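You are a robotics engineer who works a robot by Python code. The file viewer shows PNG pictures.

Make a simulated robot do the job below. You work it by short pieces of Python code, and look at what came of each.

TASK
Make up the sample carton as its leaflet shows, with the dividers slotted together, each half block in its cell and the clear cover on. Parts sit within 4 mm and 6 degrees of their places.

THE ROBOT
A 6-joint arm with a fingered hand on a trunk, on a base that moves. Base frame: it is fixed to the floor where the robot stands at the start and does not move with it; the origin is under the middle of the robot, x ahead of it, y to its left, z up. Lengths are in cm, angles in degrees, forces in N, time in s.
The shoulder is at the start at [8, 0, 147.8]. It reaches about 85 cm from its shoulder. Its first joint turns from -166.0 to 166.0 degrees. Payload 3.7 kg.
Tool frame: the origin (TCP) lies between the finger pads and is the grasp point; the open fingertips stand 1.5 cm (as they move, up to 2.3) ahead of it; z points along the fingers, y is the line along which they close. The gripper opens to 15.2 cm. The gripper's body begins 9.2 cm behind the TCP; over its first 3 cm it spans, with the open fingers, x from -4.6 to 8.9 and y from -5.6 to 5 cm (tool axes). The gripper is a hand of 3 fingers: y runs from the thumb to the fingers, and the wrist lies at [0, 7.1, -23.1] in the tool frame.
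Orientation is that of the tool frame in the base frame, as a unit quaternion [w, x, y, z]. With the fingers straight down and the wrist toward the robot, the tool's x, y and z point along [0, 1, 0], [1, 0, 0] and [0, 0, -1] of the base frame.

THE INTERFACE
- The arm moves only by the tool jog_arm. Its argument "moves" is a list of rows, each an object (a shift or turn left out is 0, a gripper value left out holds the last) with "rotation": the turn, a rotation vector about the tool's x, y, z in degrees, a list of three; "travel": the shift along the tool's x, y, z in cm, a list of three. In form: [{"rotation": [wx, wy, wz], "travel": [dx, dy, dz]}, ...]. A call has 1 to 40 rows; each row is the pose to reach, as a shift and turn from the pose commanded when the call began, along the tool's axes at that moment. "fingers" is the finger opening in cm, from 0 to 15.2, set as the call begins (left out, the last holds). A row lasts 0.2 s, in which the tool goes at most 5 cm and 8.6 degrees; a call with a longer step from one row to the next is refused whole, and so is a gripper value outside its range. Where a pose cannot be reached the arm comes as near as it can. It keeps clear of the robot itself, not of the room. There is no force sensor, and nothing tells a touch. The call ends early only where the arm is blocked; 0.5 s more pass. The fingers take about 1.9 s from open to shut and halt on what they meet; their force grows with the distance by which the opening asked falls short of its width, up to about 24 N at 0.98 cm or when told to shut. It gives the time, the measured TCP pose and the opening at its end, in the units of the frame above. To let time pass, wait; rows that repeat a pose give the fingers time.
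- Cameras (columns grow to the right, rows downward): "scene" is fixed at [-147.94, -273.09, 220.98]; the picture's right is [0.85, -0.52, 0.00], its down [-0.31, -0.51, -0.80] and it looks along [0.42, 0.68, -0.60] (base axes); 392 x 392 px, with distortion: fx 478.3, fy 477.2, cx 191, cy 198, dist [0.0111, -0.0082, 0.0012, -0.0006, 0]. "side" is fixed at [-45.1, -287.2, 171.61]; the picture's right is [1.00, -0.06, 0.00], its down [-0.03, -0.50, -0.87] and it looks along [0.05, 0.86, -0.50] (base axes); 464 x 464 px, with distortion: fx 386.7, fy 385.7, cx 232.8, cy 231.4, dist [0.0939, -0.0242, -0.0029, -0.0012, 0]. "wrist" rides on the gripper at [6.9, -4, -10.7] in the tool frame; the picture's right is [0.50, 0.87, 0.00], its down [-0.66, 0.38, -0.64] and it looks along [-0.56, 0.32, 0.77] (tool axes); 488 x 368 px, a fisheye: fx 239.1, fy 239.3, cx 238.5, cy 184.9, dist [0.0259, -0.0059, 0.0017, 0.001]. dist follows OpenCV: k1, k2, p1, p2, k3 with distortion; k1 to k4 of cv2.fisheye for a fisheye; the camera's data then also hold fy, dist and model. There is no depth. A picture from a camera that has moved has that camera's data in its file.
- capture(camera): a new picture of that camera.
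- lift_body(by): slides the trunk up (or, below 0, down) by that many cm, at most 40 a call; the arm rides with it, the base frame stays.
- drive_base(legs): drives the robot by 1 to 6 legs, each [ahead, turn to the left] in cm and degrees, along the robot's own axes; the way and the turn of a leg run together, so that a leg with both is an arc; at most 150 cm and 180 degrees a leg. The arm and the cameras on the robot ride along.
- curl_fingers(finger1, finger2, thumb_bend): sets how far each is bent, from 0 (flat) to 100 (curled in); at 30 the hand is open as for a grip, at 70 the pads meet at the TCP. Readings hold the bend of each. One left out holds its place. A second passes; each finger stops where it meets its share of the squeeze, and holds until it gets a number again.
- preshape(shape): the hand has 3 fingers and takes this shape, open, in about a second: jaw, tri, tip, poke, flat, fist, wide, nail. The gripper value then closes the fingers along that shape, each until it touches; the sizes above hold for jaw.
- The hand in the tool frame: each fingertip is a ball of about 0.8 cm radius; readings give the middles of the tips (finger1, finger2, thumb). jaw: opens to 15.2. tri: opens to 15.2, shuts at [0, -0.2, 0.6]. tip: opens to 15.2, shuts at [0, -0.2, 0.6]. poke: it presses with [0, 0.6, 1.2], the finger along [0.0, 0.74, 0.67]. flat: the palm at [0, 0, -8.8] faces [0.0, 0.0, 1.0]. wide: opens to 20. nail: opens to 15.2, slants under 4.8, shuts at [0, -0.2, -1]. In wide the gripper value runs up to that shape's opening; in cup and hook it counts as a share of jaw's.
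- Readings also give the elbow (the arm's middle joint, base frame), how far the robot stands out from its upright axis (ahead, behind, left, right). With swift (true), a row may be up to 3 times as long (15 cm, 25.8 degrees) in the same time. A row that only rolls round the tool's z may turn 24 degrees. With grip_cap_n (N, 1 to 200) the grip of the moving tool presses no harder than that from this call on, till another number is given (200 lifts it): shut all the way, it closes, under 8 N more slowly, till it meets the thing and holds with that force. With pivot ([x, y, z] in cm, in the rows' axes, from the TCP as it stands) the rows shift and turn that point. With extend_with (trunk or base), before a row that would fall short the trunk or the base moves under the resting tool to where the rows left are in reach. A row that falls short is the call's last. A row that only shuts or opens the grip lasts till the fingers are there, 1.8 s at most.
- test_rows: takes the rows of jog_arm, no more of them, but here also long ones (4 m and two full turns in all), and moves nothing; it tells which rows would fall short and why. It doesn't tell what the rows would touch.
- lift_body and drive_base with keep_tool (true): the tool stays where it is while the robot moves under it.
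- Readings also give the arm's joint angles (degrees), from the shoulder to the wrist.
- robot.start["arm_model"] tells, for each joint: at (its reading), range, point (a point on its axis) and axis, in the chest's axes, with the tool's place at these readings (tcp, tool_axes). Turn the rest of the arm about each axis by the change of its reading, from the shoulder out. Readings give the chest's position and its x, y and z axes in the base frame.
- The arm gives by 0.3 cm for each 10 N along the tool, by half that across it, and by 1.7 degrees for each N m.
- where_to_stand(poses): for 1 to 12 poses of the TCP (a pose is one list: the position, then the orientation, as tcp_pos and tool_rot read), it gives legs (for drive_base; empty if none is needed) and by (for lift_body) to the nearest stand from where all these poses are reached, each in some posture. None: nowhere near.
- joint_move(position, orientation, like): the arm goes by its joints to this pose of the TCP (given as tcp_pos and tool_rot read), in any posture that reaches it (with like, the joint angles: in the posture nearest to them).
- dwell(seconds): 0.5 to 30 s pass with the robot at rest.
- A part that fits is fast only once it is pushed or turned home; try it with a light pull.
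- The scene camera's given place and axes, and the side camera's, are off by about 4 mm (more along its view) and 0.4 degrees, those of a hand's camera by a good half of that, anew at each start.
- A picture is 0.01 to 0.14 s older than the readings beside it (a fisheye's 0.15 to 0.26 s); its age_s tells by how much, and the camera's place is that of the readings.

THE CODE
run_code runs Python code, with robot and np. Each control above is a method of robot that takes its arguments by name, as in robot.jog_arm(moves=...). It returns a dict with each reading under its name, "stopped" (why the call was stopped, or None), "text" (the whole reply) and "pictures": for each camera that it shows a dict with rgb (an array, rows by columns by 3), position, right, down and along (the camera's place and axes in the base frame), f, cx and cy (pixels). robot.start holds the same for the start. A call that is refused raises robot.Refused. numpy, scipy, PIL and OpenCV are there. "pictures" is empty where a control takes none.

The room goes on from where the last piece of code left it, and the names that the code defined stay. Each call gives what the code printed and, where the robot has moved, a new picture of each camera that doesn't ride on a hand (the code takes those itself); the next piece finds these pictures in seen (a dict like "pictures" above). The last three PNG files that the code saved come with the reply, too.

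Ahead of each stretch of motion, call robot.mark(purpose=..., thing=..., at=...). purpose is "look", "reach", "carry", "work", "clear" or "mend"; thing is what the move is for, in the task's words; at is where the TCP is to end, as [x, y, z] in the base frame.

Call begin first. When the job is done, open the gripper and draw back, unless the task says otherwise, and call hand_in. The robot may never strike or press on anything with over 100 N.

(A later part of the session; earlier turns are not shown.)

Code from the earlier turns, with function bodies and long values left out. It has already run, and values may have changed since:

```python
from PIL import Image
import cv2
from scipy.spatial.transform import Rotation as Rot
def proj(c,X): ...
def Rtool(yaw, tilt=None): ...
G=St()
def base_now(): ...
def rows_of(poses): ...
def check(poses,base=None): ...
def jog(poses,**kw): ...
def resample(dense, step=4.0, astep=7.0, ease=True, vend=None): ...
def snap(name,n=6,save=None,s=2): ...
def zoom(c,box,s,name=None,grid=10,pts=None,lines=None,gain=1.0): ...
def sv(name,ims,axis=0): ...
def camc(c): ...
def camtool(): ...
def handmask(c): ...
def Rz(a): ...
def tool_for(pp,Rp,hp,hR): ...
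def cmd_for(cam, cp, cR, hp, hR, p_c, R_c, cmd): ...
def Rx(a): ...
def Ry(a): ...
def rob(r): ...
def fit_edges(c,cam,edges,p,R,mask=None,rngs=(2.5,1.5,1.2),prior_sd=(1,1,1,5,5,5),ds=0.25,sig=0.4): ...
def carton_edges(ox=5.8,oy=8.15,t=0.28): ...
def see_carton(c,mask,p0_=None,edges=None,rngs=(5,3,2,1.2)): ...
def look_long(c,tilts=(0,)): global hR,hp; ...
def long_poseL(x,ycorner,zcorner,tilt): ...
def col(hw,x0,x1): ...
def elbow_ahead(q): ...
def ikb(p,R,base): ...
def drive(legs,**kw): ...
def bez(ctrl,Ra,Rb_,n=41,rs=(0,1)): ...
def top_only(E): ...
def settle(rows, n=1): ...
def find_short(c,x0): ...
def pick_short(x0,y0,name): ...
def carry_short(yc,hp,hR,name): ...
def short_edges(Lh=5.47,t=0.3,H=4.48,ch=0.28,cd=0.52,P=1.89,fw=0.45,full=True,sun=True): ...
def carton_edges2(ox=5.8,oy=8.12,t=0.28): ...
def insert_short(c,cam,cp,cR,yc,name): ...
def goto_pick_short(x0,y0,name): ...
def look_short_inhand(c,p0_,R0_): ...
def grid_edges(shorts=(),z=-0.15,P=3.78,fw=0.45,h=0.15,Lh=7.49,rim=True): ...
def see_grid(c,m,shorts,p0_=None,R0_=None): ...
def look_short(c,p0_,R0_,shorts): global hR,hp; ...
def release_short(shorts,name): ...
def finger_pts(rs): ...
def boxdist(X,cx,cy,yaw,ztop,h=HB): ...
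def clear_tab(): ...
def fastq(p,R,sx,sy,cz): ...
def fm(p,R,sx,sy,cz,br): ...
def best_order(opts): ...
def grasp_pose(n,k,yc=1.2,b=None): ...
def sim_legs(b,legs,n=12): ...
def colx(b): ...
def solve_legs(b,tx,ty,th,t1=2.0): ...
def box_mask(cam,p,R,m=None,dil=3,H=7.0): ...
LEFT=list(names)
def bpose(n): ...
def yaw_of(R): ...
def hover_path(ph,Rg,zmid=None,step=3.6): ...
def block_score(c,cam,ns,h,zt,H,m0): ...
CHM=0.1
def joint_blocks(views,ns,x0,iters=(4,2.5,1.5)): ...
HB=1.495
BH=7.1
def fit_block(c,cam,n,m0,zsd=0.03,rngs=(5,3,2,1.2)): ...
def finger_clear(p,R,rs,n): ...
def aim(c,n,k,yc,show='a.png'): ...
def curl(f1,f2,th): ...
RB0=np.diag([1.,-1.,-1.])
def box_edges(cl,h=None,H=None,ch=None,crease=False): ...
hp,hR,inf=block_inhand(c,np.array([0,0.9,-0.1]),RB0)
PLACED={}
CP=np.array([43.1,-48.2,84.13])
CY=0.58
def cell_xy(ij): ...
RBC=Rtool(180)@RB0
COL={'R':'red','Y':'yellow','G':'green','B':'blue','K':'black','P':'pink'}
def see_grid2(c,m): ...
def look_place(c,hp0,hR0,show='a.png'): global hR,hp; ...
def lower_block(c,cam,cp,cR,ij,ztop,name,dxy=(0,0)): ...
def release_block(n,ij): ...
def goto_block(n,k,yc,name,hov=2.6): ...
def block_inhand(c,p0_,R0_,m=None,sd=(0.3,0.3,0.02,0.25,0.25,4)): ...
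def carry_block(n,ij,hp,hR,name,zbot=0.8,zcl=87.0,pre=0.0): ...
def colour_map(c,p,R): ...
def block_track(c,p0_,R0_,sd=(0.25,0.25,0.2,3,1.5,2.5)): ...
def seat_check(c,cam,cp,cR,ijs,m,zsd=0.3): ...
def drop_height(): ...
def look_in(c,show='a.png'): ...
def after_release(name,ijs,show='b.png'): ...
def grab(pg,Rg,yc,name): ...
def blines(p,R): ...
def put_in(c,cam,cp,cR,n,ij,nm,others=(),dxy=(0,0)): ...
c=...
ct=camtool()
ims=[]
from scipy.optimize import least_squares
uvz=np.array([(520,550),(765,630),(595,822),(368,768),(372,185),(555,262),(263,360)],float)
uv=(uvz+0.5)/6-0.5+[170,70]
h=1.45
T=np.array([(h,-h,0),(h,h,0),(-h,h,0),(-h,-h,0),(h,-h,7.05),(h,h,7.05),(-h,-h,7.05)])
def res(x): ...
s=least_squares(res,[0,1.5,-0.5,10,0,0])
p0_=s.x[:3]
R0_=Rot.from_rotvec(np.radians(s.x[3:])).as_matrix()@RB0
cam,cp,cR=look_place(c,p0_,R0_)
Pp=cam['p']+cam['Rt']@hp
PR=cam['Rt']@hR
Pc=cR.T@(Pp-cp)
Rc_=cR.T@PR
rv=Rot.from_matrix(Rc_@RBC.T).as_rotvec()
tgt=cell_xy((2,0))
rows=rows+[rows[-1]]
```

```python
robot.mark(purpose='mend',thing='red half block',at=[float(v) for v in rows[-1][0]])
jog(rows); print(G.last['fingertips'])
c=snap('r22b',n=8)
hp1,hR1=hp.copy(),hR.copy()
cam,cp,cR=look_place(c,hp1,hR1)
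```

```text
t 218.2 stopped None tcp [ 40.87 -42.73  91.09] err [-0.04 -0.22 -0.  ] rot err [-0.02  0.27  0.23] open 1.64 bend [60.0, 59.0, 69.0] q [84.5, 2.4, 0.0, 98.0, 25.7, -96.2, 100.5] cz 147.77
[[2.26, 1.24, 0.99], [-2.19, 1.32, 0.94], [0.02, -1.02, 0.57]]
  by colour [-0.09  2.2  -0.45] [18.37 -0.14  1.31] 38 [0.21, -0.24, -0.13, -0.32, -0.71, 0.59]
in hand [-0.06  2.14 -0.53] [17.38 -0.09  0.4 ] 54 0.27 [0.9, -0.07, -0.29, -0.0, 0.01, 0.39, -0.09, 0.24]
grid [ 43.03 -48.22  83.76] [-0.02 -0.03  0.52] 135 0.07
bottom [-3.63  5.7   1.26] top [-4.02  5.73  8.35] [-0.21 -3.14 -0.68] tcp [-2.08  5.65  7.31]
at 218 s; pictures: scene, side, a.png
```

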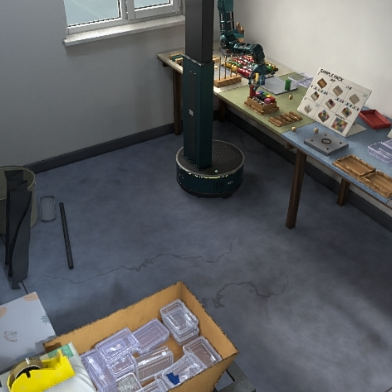

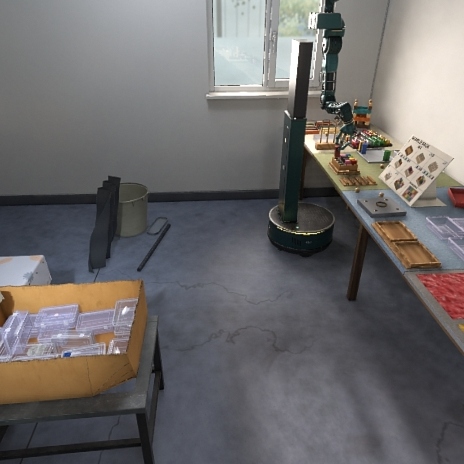

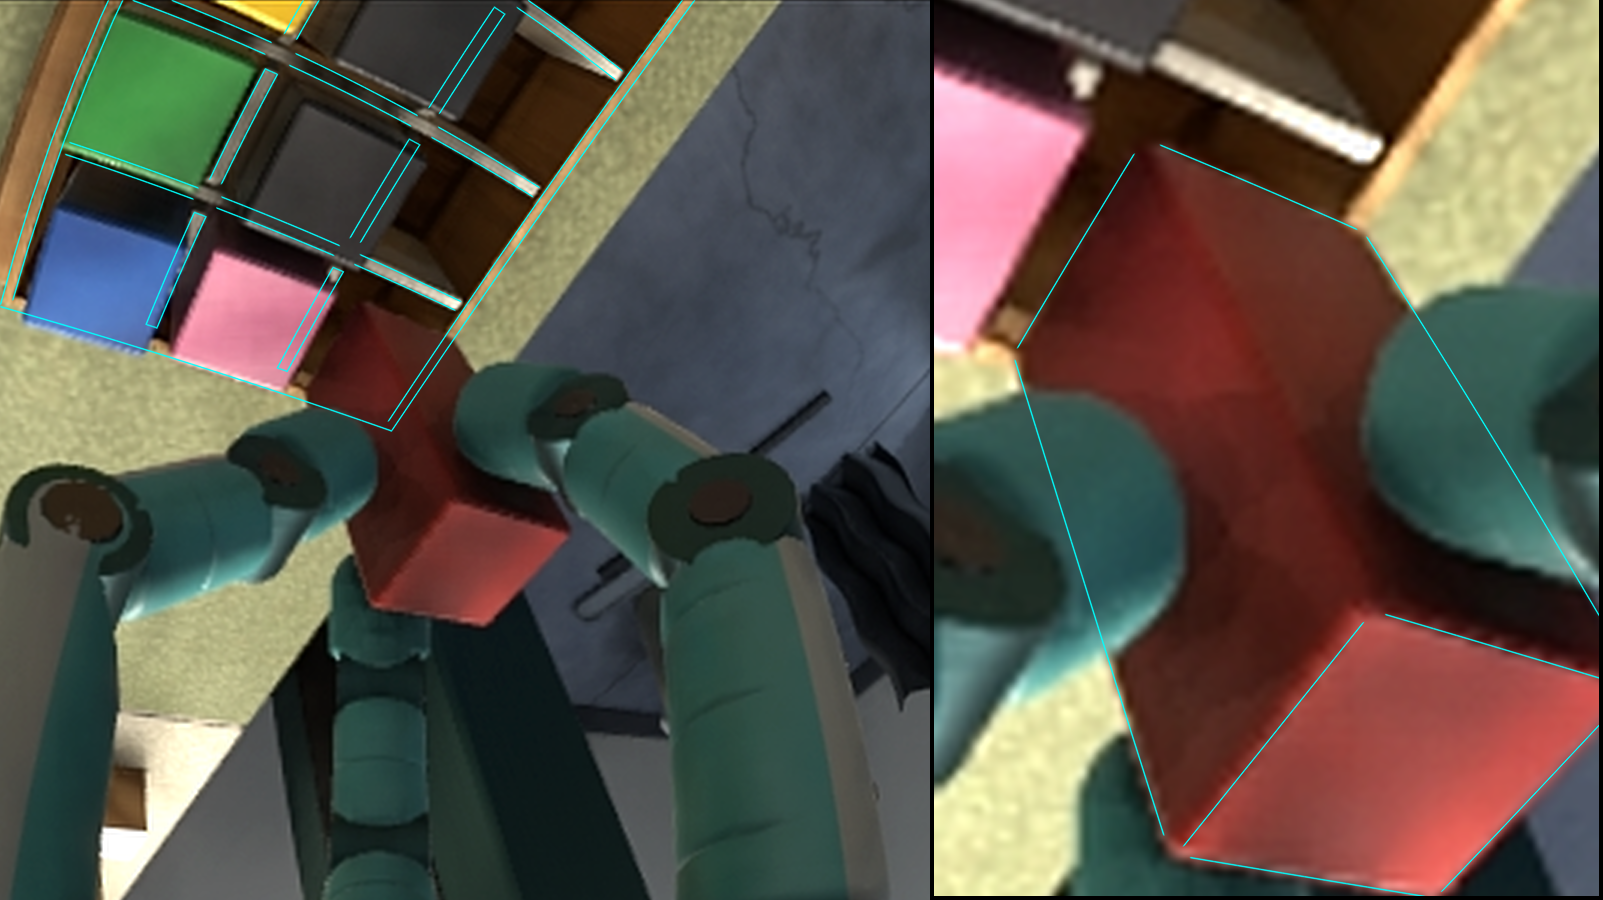

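```python
cam0=camc(c); m=box_mask(camtool(),hp,hR,handmask(c),5)
for ij in PLACED: m=box_mask(cam0,CP+Rz(CY)@np.r_[cell_xy(ij),2.45],Rz(CY),m,9,H=2.8)
E=grid_edges((3.78,0,-3.78),rim=False)+carton_edges(oy=8.12)[:6]
ims=[]
for z in (83.76,83.95,84.1):
    p,R,inf=fit_edges(c,cam,E,np.r_[cp[:2],z],Rz(CY),m,rngs=(3,2,1.5,1.2),prior_sd=(0.3,0.3,0.005,0.1,0.1,0.4))
    Pp=cam['p']+cam['Rt']@hp; PR=cam['Rt']@hR
    print(p,np.degrees(Rot.from_matrix(R).as_rotvec()),inf['n'],round(inf['mad'],2),[v for v in inf['per'] if v is not None],'bottom',R.T@(Pp+PR@[0,0,-BH]-p))
    ims.append(zoom(cam,(150,0,350,160),4,lines=inf['lines'],gain=1.3))
sv('a.png',[ims[0],ims[2]],1)
```

```text
[ 43.03 -48.22  83.76] [-0.02 -0.02  0.52] 135 0.07 [-0.21, -0.04, 0.13, 0.05, -0.02, 0.12, 0.04, -0.03] bottom [-3.63  5.7   1.27]
[ 43.14 -48.23  83.95] [-0.03 -0.08  0.53] 134 0.09 [-0.76, -0.63, 0.09, -0.07, 0.46, 0.54, 0.02, -0.01] bottom [-3.73  5.71  1.08]
[ 43.23 -48.24  84.1 ] [-0.02 -0.06  0.51] 131 0.09 [-1.17, -1.06, 0.02, -0.03, 0.98, 1.04, -0.01, -0.0] bottom [-3.83  5.72  0.93]
at 218 s; pictures: a.png
```

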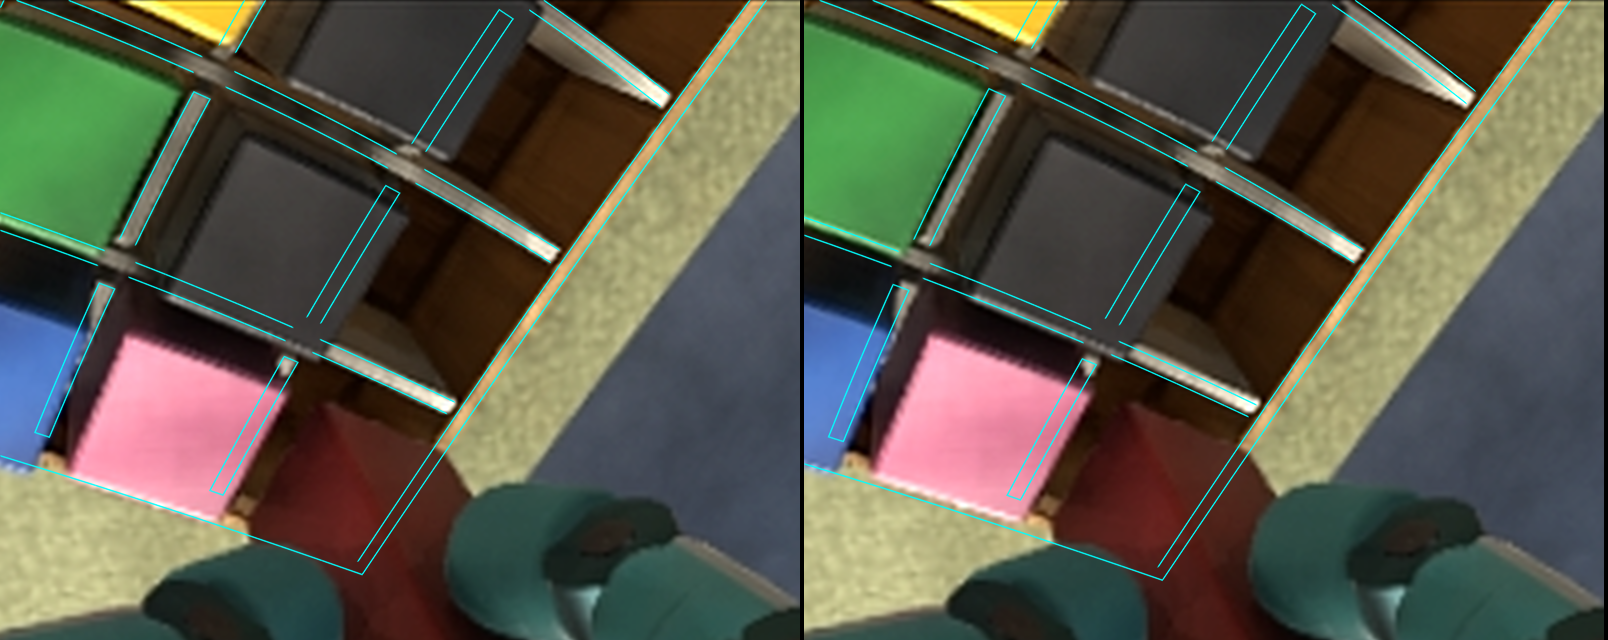

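```python
Pp=cam['p']+cam['Rt']@hp; PR=cam['Rt']@hR
Rb=cR.T@PR; rvb=Rot.from_matrix(Rb@RBC.T).as_rotvec(); Rb2=Rot.from_rotvec([0,rvb[1]*0.85,0]).as_matrix()@RBC
ax=Rb2@[0,0,BH]
rows=[]
for zb,xb in ((0.95,-3.76),(0.35,-3.76),(-0.5,-3.74),(-1.15,-3.72),(-1.45,-3.71)):
    rows.append(cmd_for(cam,cp,cR,hp,hR,np.r_[xb,5.66,zb]+ax,Rb2,c['cmd']))
print([np.round(r[0],2) for r in rows],G.p)
robot.mark(purpose='carry',thing='red half block',at=[float(v) for v in rows[-1][0]])
jog(rows+[rows[-1]]); print(G.last['fingertips'])
c=snap('r23',n=8)
tp=look_in(c)
```

```text
[array([ 40.83, -42.55,  90.76]), array([ 40.83, -42.55,  90.16]), array([ 40.85, -42.55,  89.31]), array([ 40.87, -42.55,  88.66]), array([ 40.88, -42.55,  88.36])] [ 40.91 -42.51  91.09]
t 219.6 stopped None tcp [ 40.95 -42.81  88.27] err [ 0.07 -0.26 -0.09] rot err [-0.09  0.19 -0.14] open 1.64 bend [60.0, 59.0, 69.0] q [84.1, 2.9, 0.0, 91.6, 25.2, -91.0, 97.9] cz 147.77
[[2.26, 1.24, 0.99], [-2.19, 1.32, 0.94], [0.02, -1.02, 0.57]]
grid [ 43.11 -48.27  83.97] [-0.06 -0.02  0.55] 138 0.06
in hand [-0.02  2.09 -0.6 ] [16.72 -0.04 -0.86] 0.23
top [-3.98  5.71  5.42] [ 0.1  -2.04  0.9 ] tcp [-2.11  5.69  4.31]
at 220 s; pictures: scene, side, a.png
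```

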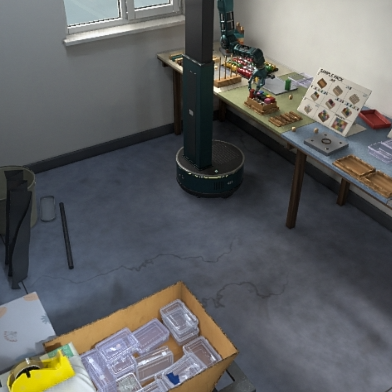

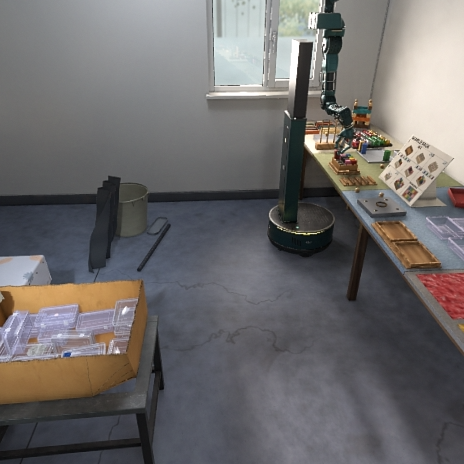

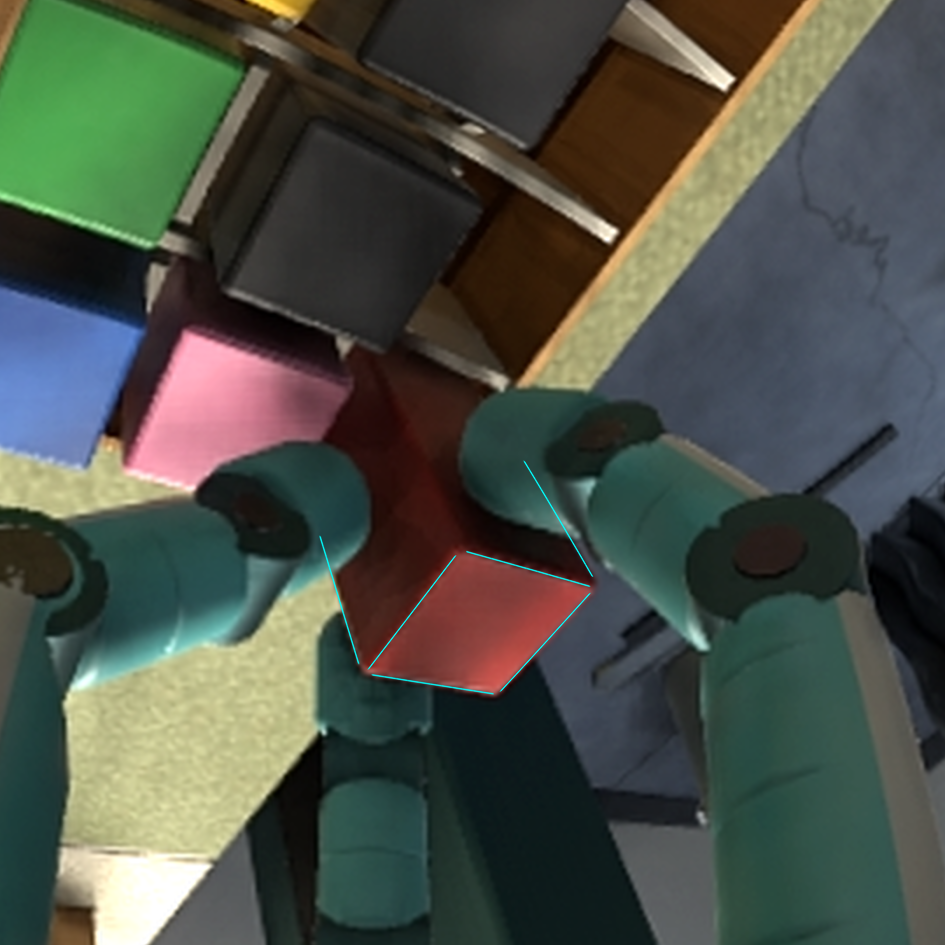

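```python
release_block('R2',(2,0))
after_release('r24',[(2,0),(1,0),(1,1)])
```

```text
t 220.8 stopped None tcp [ 40.94 -42.77  88.27] err [ 0.06 -0.22 -0.09] rot err [-0.09  0.19 -0.14] open 3.0 bend [56.0, 56.0, 65.0] q [84.2, 2.8, 0.0, 91.6, 25.2, -91.0, 97.9] cz 147.77
[[2.93, 1.69, 0.8], [-2.84, 1.66, 0.88], [0.03, -1.8, 0.5]]
grid [ 43.05 -48.17  84.1 ] [-0.04 -0.    0.56] 121 0.07
  (2, 0) R2 off [ 0.16 -0.11] z 2.21 yaw 1.9 34 0.28
  (1, 0) P1 off [ 0.14 -0.21] z 2.37 yaw 2.2 48 0.25
  (1, 1) K2 off [-0.15  0.05] z 2.12 yaw -0.4 57 0.52
at 221 s; pictures: scene, side, b.png
```

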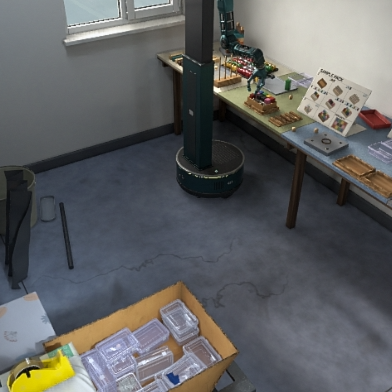

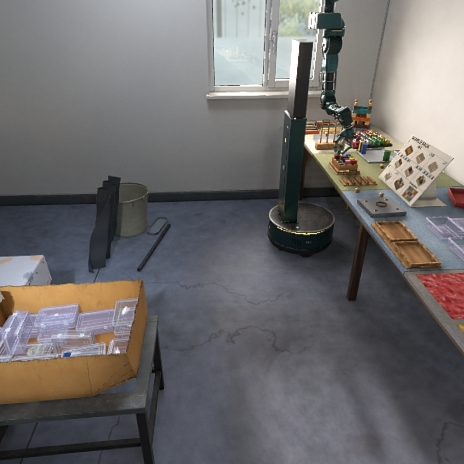

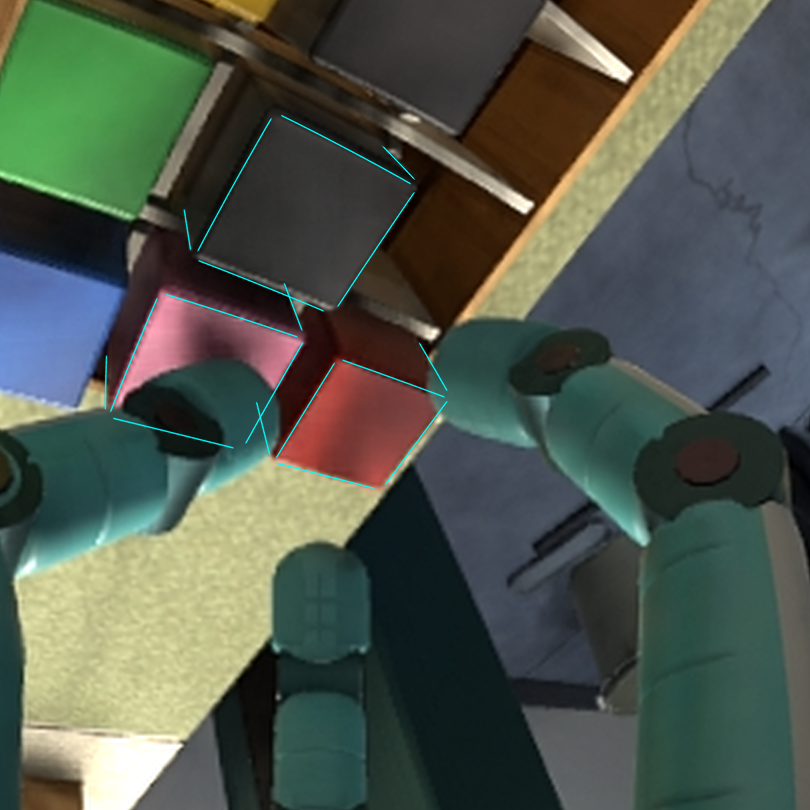

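```python
def carry_rows(a,Ra,ij,hp,hR,zbot=0.8,zcl=87.0,pre=0.0,rise=2.2):
    pt,Rt=tool_for(CP+Rz(CY)@np.r_[cell_xy(ij),zbot+BH],Rz(CY)@RBC,hp,hR)
    zc=zcl+BH+hp[2]; bc=a+Ra@hp
    R1=Rz(pre)@Ra; up1=bc+[0,0,zc-rise-a[2]]-R1@hp; dirn=(pt-a)*[1,1,0]; dirn/=np.linalg.norm(dirn)
    d1=[(bc+[0,0,(zc-rise-a[2])*t]-Rz(pre*t)@Ra@hp,Rz(pre*t)@Ra) for t in np.linspace(0,1,8)][:-1]
    zt=max(zc+0.3,pt[2]+1.0)
    d2=bez([up1,up1+[0,0,2.6],up1+[0,0,2.8]+dirn*1.0,np.r_[pt[:2],zt]-dirn*5,np.r_[pt[:2],zt+0.3],np.r_[pt[:2],zt+0.3],np.r_[pt[:2],zt-0.3]],R1,Rt,n=61,rs=(0.05,0.8))
    d3=[(np.r_[pt[:2],z],Rt) for z in np.linspace(zt-0.3,pt[2],5)[1:]]
    return settle(resample(d1+d2+d3,step=3.4,astep=8))
rr=carry_rows(np.array([72.25,-14.76,85.95]),Rtool(180.8),(2,0),np.array([0,1.28,0.13]),RB0,pre=7)
for p,R in rr: print(np.round(p+R@[0,1.28,7.3],2))
```

```text
[ 70.97 -14.78  80.26]
[ 70.97 -14.78  83.48]
[ 70.13 -15.5   86.14]
[ 67.76 -17.58  86.72]
[ 65.35 -19.69  86.96]
[ 62.93 -21.81  87.1 ]
[ 60.51 -23.93  87.2 ]
[ 58.1  -26.05  87.26]
[ 55.68 -28.18  87.31]
[ 53.26 -30.3   87.34]
[ 50.85 -32.42  87.37]
[ 48.43 -34.55  87.39]
[ 46.01 -36.67  87.4 ]
[ 43.59 -38.79  87.4 ]
[ 41.18 -40.9   87.39]
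[ 39.26 -42.57  86.47]
[ 39.26 -42.57  85.1 ]
[ 39.26 -42.57  84.86]
[ 39.26 -42.57  84.86]
at 221 s; pictures: none, as the robot has not moved
```

```python
def carry_rows2(a,Ra,ij,hp,hR,zbot=0.8,zup=86.4,zcl=88.0,pre=0.0):
    pt,Rt=tool_for(CP+Rz(CY)@np.r_[cell_xy(ij),zbot+BH],Rz(CY)@RBC,hp,hR)
    o=BH+hp[2]; bc=a+Ra@hp; H=zup+o-a[2]; dirn=(pt-a)*[1,1,0]; dirn/=np.linalg.norm(dirn)
    up=lambda t:(bc+[0,0,H*t]-Rz(pre*t)@Ra@hp,Rz(pre*t)@Ra)
    r1=[up(t) for t in (0.2,0.62,1.0)]; up1,R1=r1[-1]
    top=np.r_[pt[:2],87.55+o]
    d2=bez([up1,np.r_[up1[:2],zcl+o+0.3]+dirn*0.5,np.r_[up1[:2],zcl+o+0.3]+dirn*4,np.r_[pt[:2],zcl+o]-dirn*6,np.r_[pt[:2],zcl+o]-dirn*0.8,top],R1,Rt,n=61,rs=(0.03,0.9))
    r2=resample(d2,step=3.5,astep=8)
    r3=[(np.r_[pt[:2],z],Rt) for z in (top[2]-0.6,pt[2]+0.55,pt[2],pt[2])]
    return r1+r2+r3
def carry_block(n,ij,hp,hR,name,pre=0.0):
    rows=carry_rows2(G.p,G.R,ij,hp,hR,pre=pre); pt=rows[-1][0]
    print(len(rows),check(rows))
    tx=robot.test_rows(moves=rows_of(rows))['text']
    if not tx.startswith('every'): print(tx); return None
    robot.mark(purpose='carry',thing=COL[n[0]]+' half block',at=[float(pt[0]),float(pt[1]),88.5])
    jog(rows); print(G.last['fingertips']); LEFT.remove(n)
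    return snap(name,n=8)
pg_,Rg_=grasp_pose('Y1',3,1.2)
rr=carry_rows2(pg_,Rg_,(2,1),np.array([0,1.3,0.13]),RB0)
for p,R in rr: print(np.round(p+R@[0,1.3,7.3],2),round(ikb(p,R,base_now())[0],1))
print(finger_clear(pg_,Rg_,(3.1,3.1,1.8),'Y1'))
```

```text
[ 65.94 -14.75  80.07] 17.9
[ 65.94 -14.75  83.36] 12.4
[ 65.94 -14.75  86.33] 7.5
[ 65.64 -15.03  86.88] 8.2
[ 64.68 -16.01  87.37] 10.5
[ 62.97 -17.93  87.69] 11.6
[ 60.77 -20.51  87.87] 11.1
[ 58.59 -23.11  87.95] 9.8
[ 56.43 -25.71  87.99] 7.9
[ 54.28 -28.31  88.01] 6.0
[ 52.14 -30.91  88.  ] 4.3
[ 50.   -33.5   87.99] 2.9
[ 47.87 -36.08  87.96] 2.3
[ 45.75 -38.66  87.93] 2.4
[ 43.63 -41.21  87.87] 3.6
[ 41.56 -43.67  87.8 ] 6.3
[ 40.11 -45.33  87.69] 10.1
[ 39.3  -46.35  87.48] 11.0
[ 39.3  -46.35  86.88] 11.9
[ 39.3  -46.35  85.41] 14.3
[ 39.3  -46.35  84.86] 15.2
[ 39.3  -46.35  84.86] 15.2
{}
at 221 s; pictures: none, as the robot has not moved
```

```python
c=goto_block('Y1',3,1.15,'y10')
if c is not None:
    pg,Rg=aim(c,'Y1',3,1.15)
    print(finger_clear(pg,Rg,(3.1,3.1,1.8),'Y1'), ikb(pg,Rg,base_now()))
```

```text
16 14.610915661557485
t 224.1 stopped None tcp [ 66.13 -13.57  88.39] err [ 0.05 -0.06 -0.12] rot err [ 0.11 -0.01 -0.07] open 2.8 bend [58.0, 58.0, 65.0] q [19.0, 1.7, 0.0, 90.8, 39.8, -98.9, 83.3] cz 147.77
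[[2.71, 1.65, 0.62], [-2.72, 1.47, 0.63], [0.03, -1.8, 0.5]]
Y1 seen [ 66.11 -14.69  85.69] -7.1 map [ 65.95 -14.65  -6.7 ] 53 0.19 [0.11, -0.02, 0.25, -0.12, 0.15, -0.01]
{} (np.float64(20.548377061232074), array([ 19.01,   2.28,   0.  ,  84.84,  39.24, -94.45,  80.07]))
at 224 s; pictures: scene, side, a.png
```

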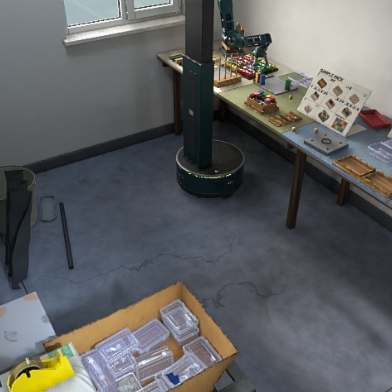

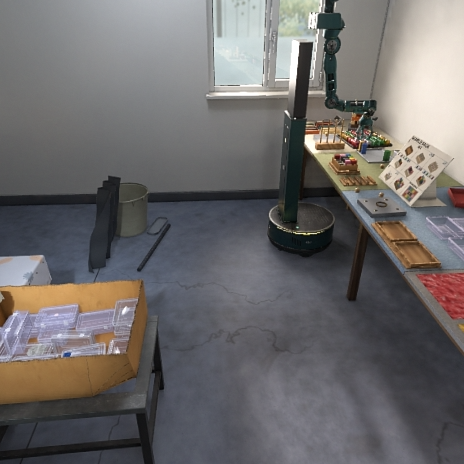

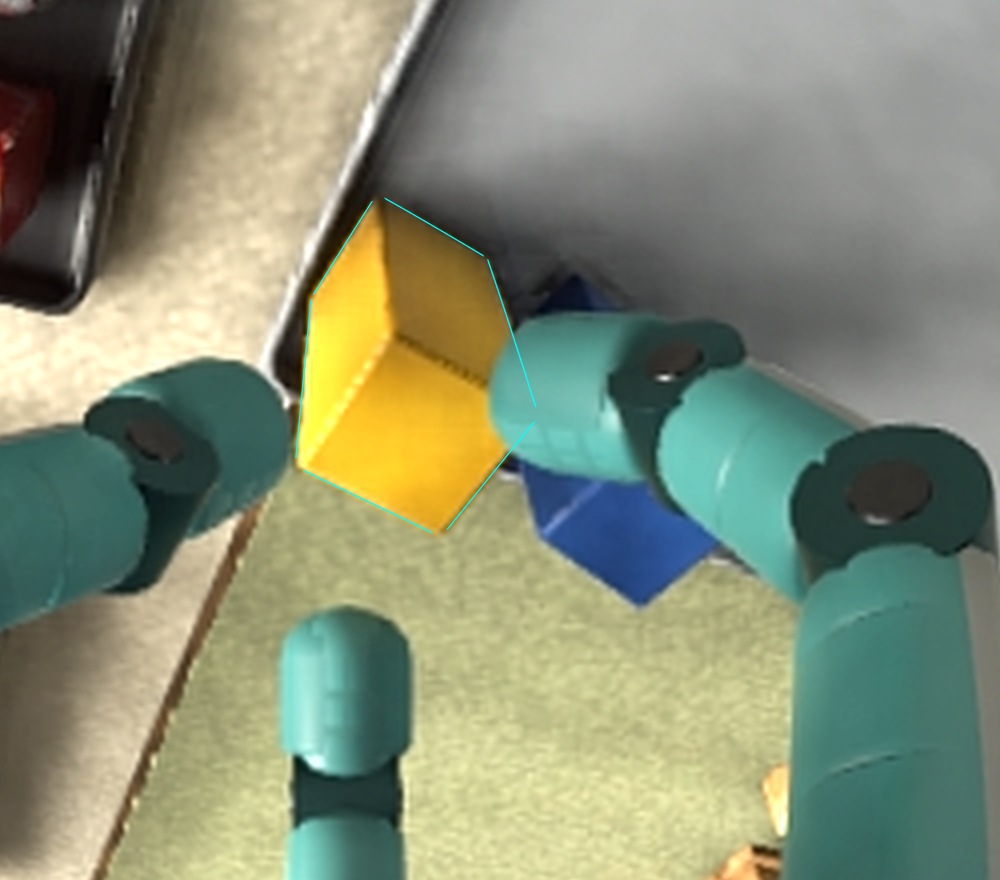

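```python
pg,Rg=aim(c,'Y1',3,1.2,show=None)
c,hp0,hR0,ok=grab(pg,Rg,1.2,'y11')
if ok:
    c2=carry_block('Y1',(2,1),hp0,RB0,'y12')
    if c2 is not None:
        c=c2; cam,cp,cR=look_place(c,hp0,hR0)
```

```text
Y1 seen [ 66.11 -14.69  85.69] -7.1 map [ 65.95 -14.65  -6.7 ] 53 0.19 [0.11, -0.02, 0.25, -0.12, 0.15, -0.01]
t 225.4 stopped None tcp [ 66.43 -13.69  85.72] err [ 0.18 -0.11 -0.19] rot err [0.22 0.01 0.14] open 2.8 bend [58.0, 58.0, 65.0] q [19.2, 2.9, 0.0, 83.6, 39.4, -94.3, 79.3] cz 147.77
t 226.7 stopped None tcp [ 66.4  -13.69  85.72] err [ 0.15 -0.11 -0.19] rot err [0.22 0.01 0.14] open 1.73 bend [60.0, 60.0, 69.0] q [19.2, 2.9, 0.0, 83.6, 39.4, -94.3, 79.4] cz 147.77
[[2.22, 1.24, 1.0], [-2.2, 1.3, 0.87], [0.02, -1.15, 0.62]]
in hand [-0.15  1.27  0.13] [ 0.14 -0.37  0.39] 50 0.35 [0.49, 0.1, -0.06, -1.69, 0.33, 0.01, None, 0.55]
pinch width 4.42 ok True
22 2.391296297848129
t 231.5 stopped None tcp [ 40.68 -46.71  92.13] err [ 0.11 -0.22 -0.03] rot err [-0.08  0.08  0.07] open 1.62 bend [60.0, 59.0, 69.0] q [95.1, 9.3, 0.0, 89.4, 40.3, -99.4, 92.2] cz 147.77
[[2.09, 1.18, 1.08], [-2.34, 1.21, 1.13], [0.02, -1.15, 0.62]]
  by colour [-0.13  1.28  0.1 ] [ 0.95  0.09 -0.59] 35 [-0.04, -0.11, -0.01, -0.52, 0.11, 0.13]
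in hand [-0.09  1.24  0.05] [ 1.23 -0.29 -0.82] 55 0.23 [0.29, 0.25, -0.43, 0.05, 0.1, -0.09, 0.31, 0.75]
grid [ 43.07 -48.27  84.19] [0.01 0.   0.5 ] 126 0.09
bottom [-3.41  1.83  0.77] top [-3.54  1.8   7.87] [ 0.24 -1.09  0.98] tcp [-2.31  1.71  7.92]
at 232 s; pictures: scene, side, b.png, a.png
```

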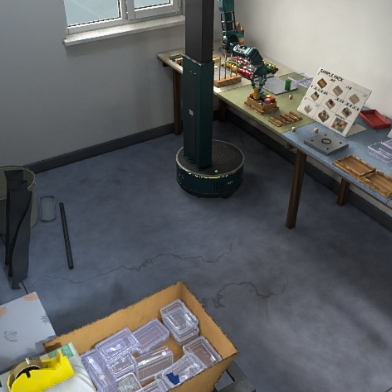

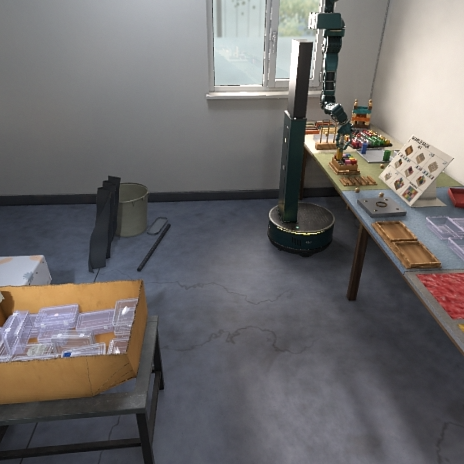

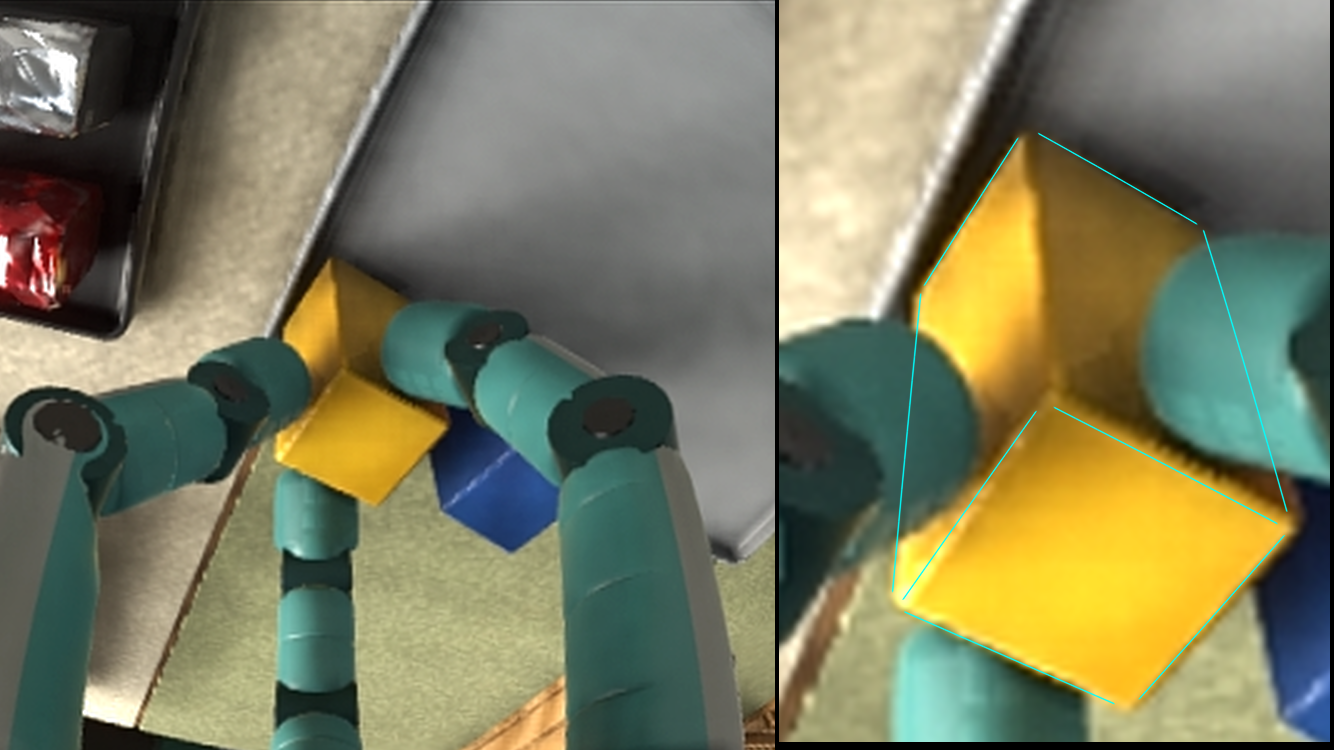

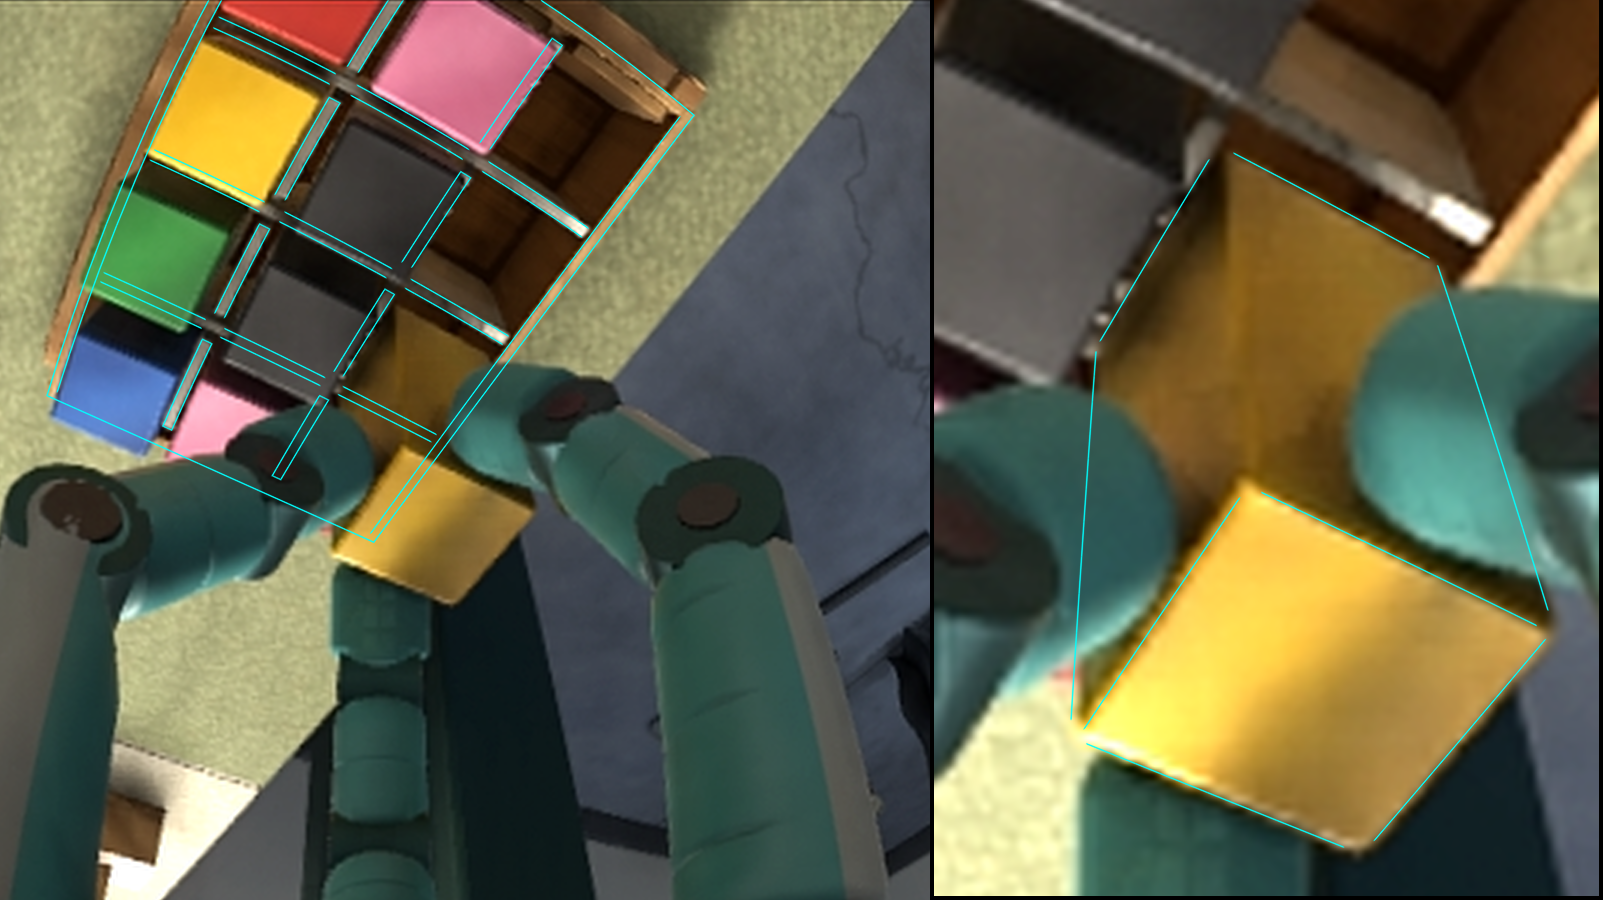

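```python
c,good=put_in(c,cam,cp,cR,'Y1',(2,1),'y1',[(1,2),(1,3)])
```

```text
5 16.451507826721155
t 232.9 stopped None tcp [ 40.34 -46.44  88.68] err [ 0.   -0.02 -0.04] rot err [ 0.08 -0.12  0.08] open 1.6 bend [60.0, 59.0, 69.0] q [95.3, 9.0, 0.0, 82.4, 39.1, -93.1, 88.0] cz 147.77
[[2.09, 1.18, 1.08], [-2.34, 1.21, 1.13], [0.02, -1.15, 0.62]]
grid [ 42.95 -48.3   84.04] [ 0.01 -0.01  0.5 ] 97 0.06
in hand [-0.08  1.24  0.05] [ 0.87 -0.02 -1.54] 0.2
top [-3.82  2.05  4.57] [-0.18  0.1   0.74] tcp [-2.58  1.96  4.59]
zt 4.45 good True
t 234.1 stopped None tcp [ 40.36 -46.43  88.72] err [ 0.02 -0.01 -0.  ] rot err [ 0.08 -0.12  0.08] open 2.94 bend [57.0, 55.0, 65.0] q [95.2, 9.0, 0.0, 82.5, 39.1, -93.1, 88.1] cz 147.77
[[2.79, 1.59, 0.83], [-2.98, 1.72, 0.98], [0.03, -1.78, 0.6]]
grid [ 43.   -48.18  84.13] [ 0.01 -0.    0.49] 90 0.07
  (2, 1) Y1 off [-0.02 -0.06] z 2.31 yaw 4.9 31 0.33
  (1, 2) K1 off [0.21 0.02] z 2.07 yaw 0.8 51 0.4
  (1, 3) P2 off [-0.1   0.04] z 2.27 yaw 0.6 22 0.08
at 234 s; pictures: scene, side, a.png, b.png
```

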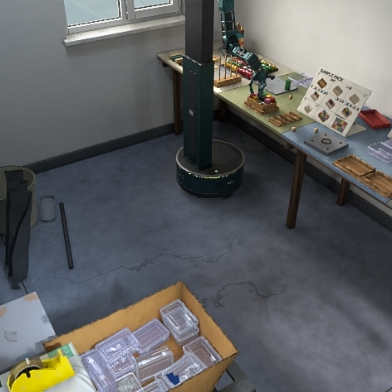

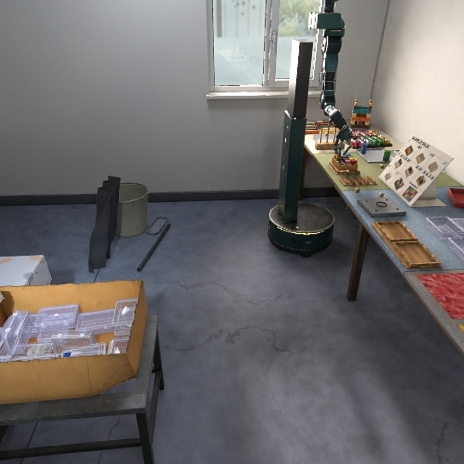

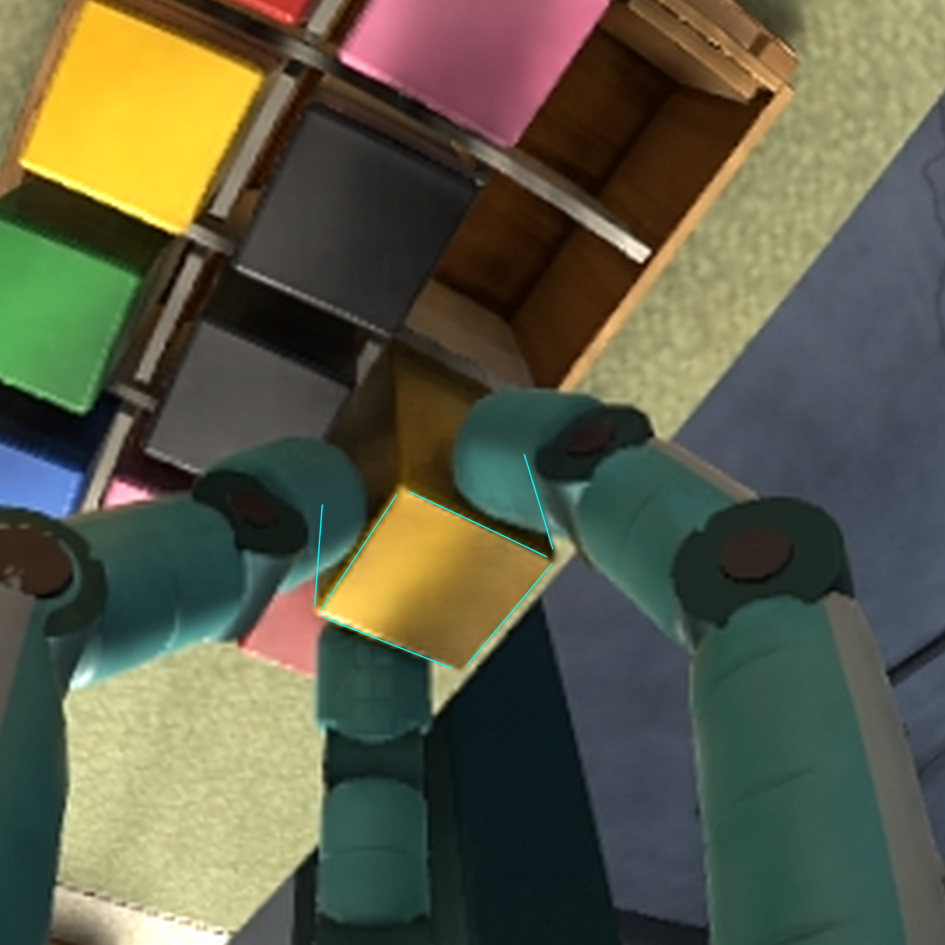

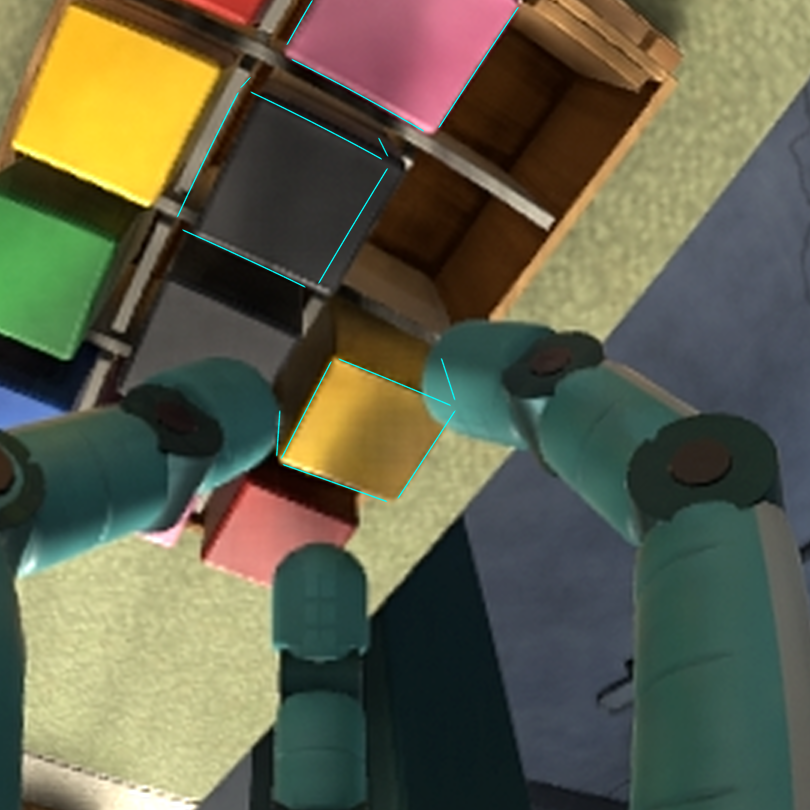

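```python
c=snap('y14b',n=16); m=handmask(c); cam0=camc(c); mg=m
for ij in PLACED: mg=box_mask(cam0,CP+Rz(CY)@np.r_[cell_xy(ij),2.45],Rz(CY),mg,9,H=2.8)
cam,cp,cR,inf=see_grid2(c,mg)
def topview(cam,cp,cR,z=2.4,ext=(7,9.5),s=55,gain=1.3,name=None,grid=True):
    # image up = +x of the carton, right = -y
    xs=np.arange(ext[0],-ext[0],-1/s); ys=np.arange(ext[1],-ext[1],-1/s)
    X,Y=np.meshgrid(xs,ys,indexing='ij'); P=cp+np.stack([X,Y,np.full_like(X,z)],-1).reshape(-1,3)@cR.T
    uv=proj(cam,P).reshape(X.shape+(2,)).astype(np.float32)
    im=cv2.remap(np.clip(cam['rgb']*gain,0,255).astype(np.uint8),uv[...,0],uv[...,1],cv2.INTER_LANCZOS4)
    if grid:
        for i in range(3):
            for j in range(4):
                x,y=cell_xy((i,j)); q=np.array([[(ext[1]-y-b)*s,(ext[0]-x-a)*s] for a,b in ((1.5,1.5),(1.5,-1.5),(-1.5,-1.5),(-1.5,1.5))])
                cv2.polylines(im,[(q*16).astype(np.int32)],True,(0,255,255),1,cv2.LINE_AA,4)
    if name: Image.fromarray(im).save(name)
    return im
topview(cam,cp,cR,s=70,name='a.png');
```

```text
grid [ 43.   -48.18  84.14] [ 0.01 -0.    0.48] 91 0.08
at 234 s; pictures: a.png
```

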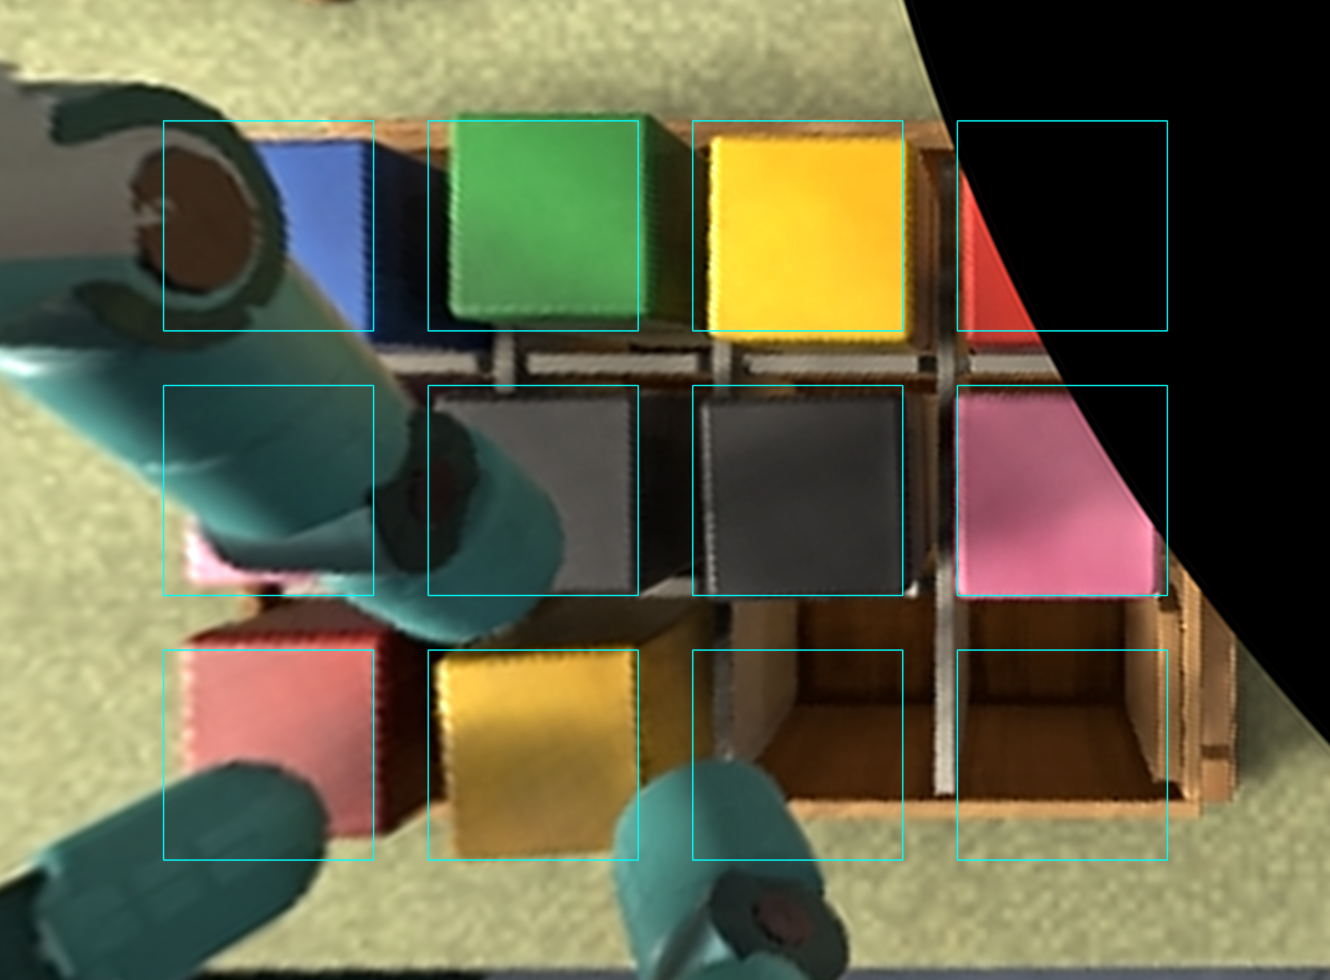

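```python
c=goto_block('G2',2,1.2,'g20')
if c is not None:
    pg,Rg=aim(c,'G2',2,1.2)
    print(finger_clear(pg,Rg,(3.1,3.1,1.8),'G2'), ikb(pg,Rg,base_now()))
```

```text
14 20.117706773906974
t 237.0 stopped None tcp [ 77.09 -35.87  88.44] err [ 0.23 -0.1  -0.07] rot err [-0.05  0.32 -0.19] open 2.84 bend [58.0, 58.0, 65.0] q [39.3, 26.5, 0.0, 55.1, 37.0, -62.8, 111.2] cz 147.77
[[2.79, 1.6, 0.73], [-2.71, 1.6, 0.53], [0.03, -1.78, 0.6]]
G2 seen [ 75.9  -36.15  85.7 ] 20.0 map [ 75.73 -36.17  19.4 ] 52 0.2 [-0.55, 0.15, -0.12, 0.24, 0.05, -0.19]
{} (np.float64(44.55926706496142), array([ 39.76,  27.89,   0.  ,  46.56,  40.61, -57.89, 104.42]))
at 237 s; pictures: scene, side, a.png
```

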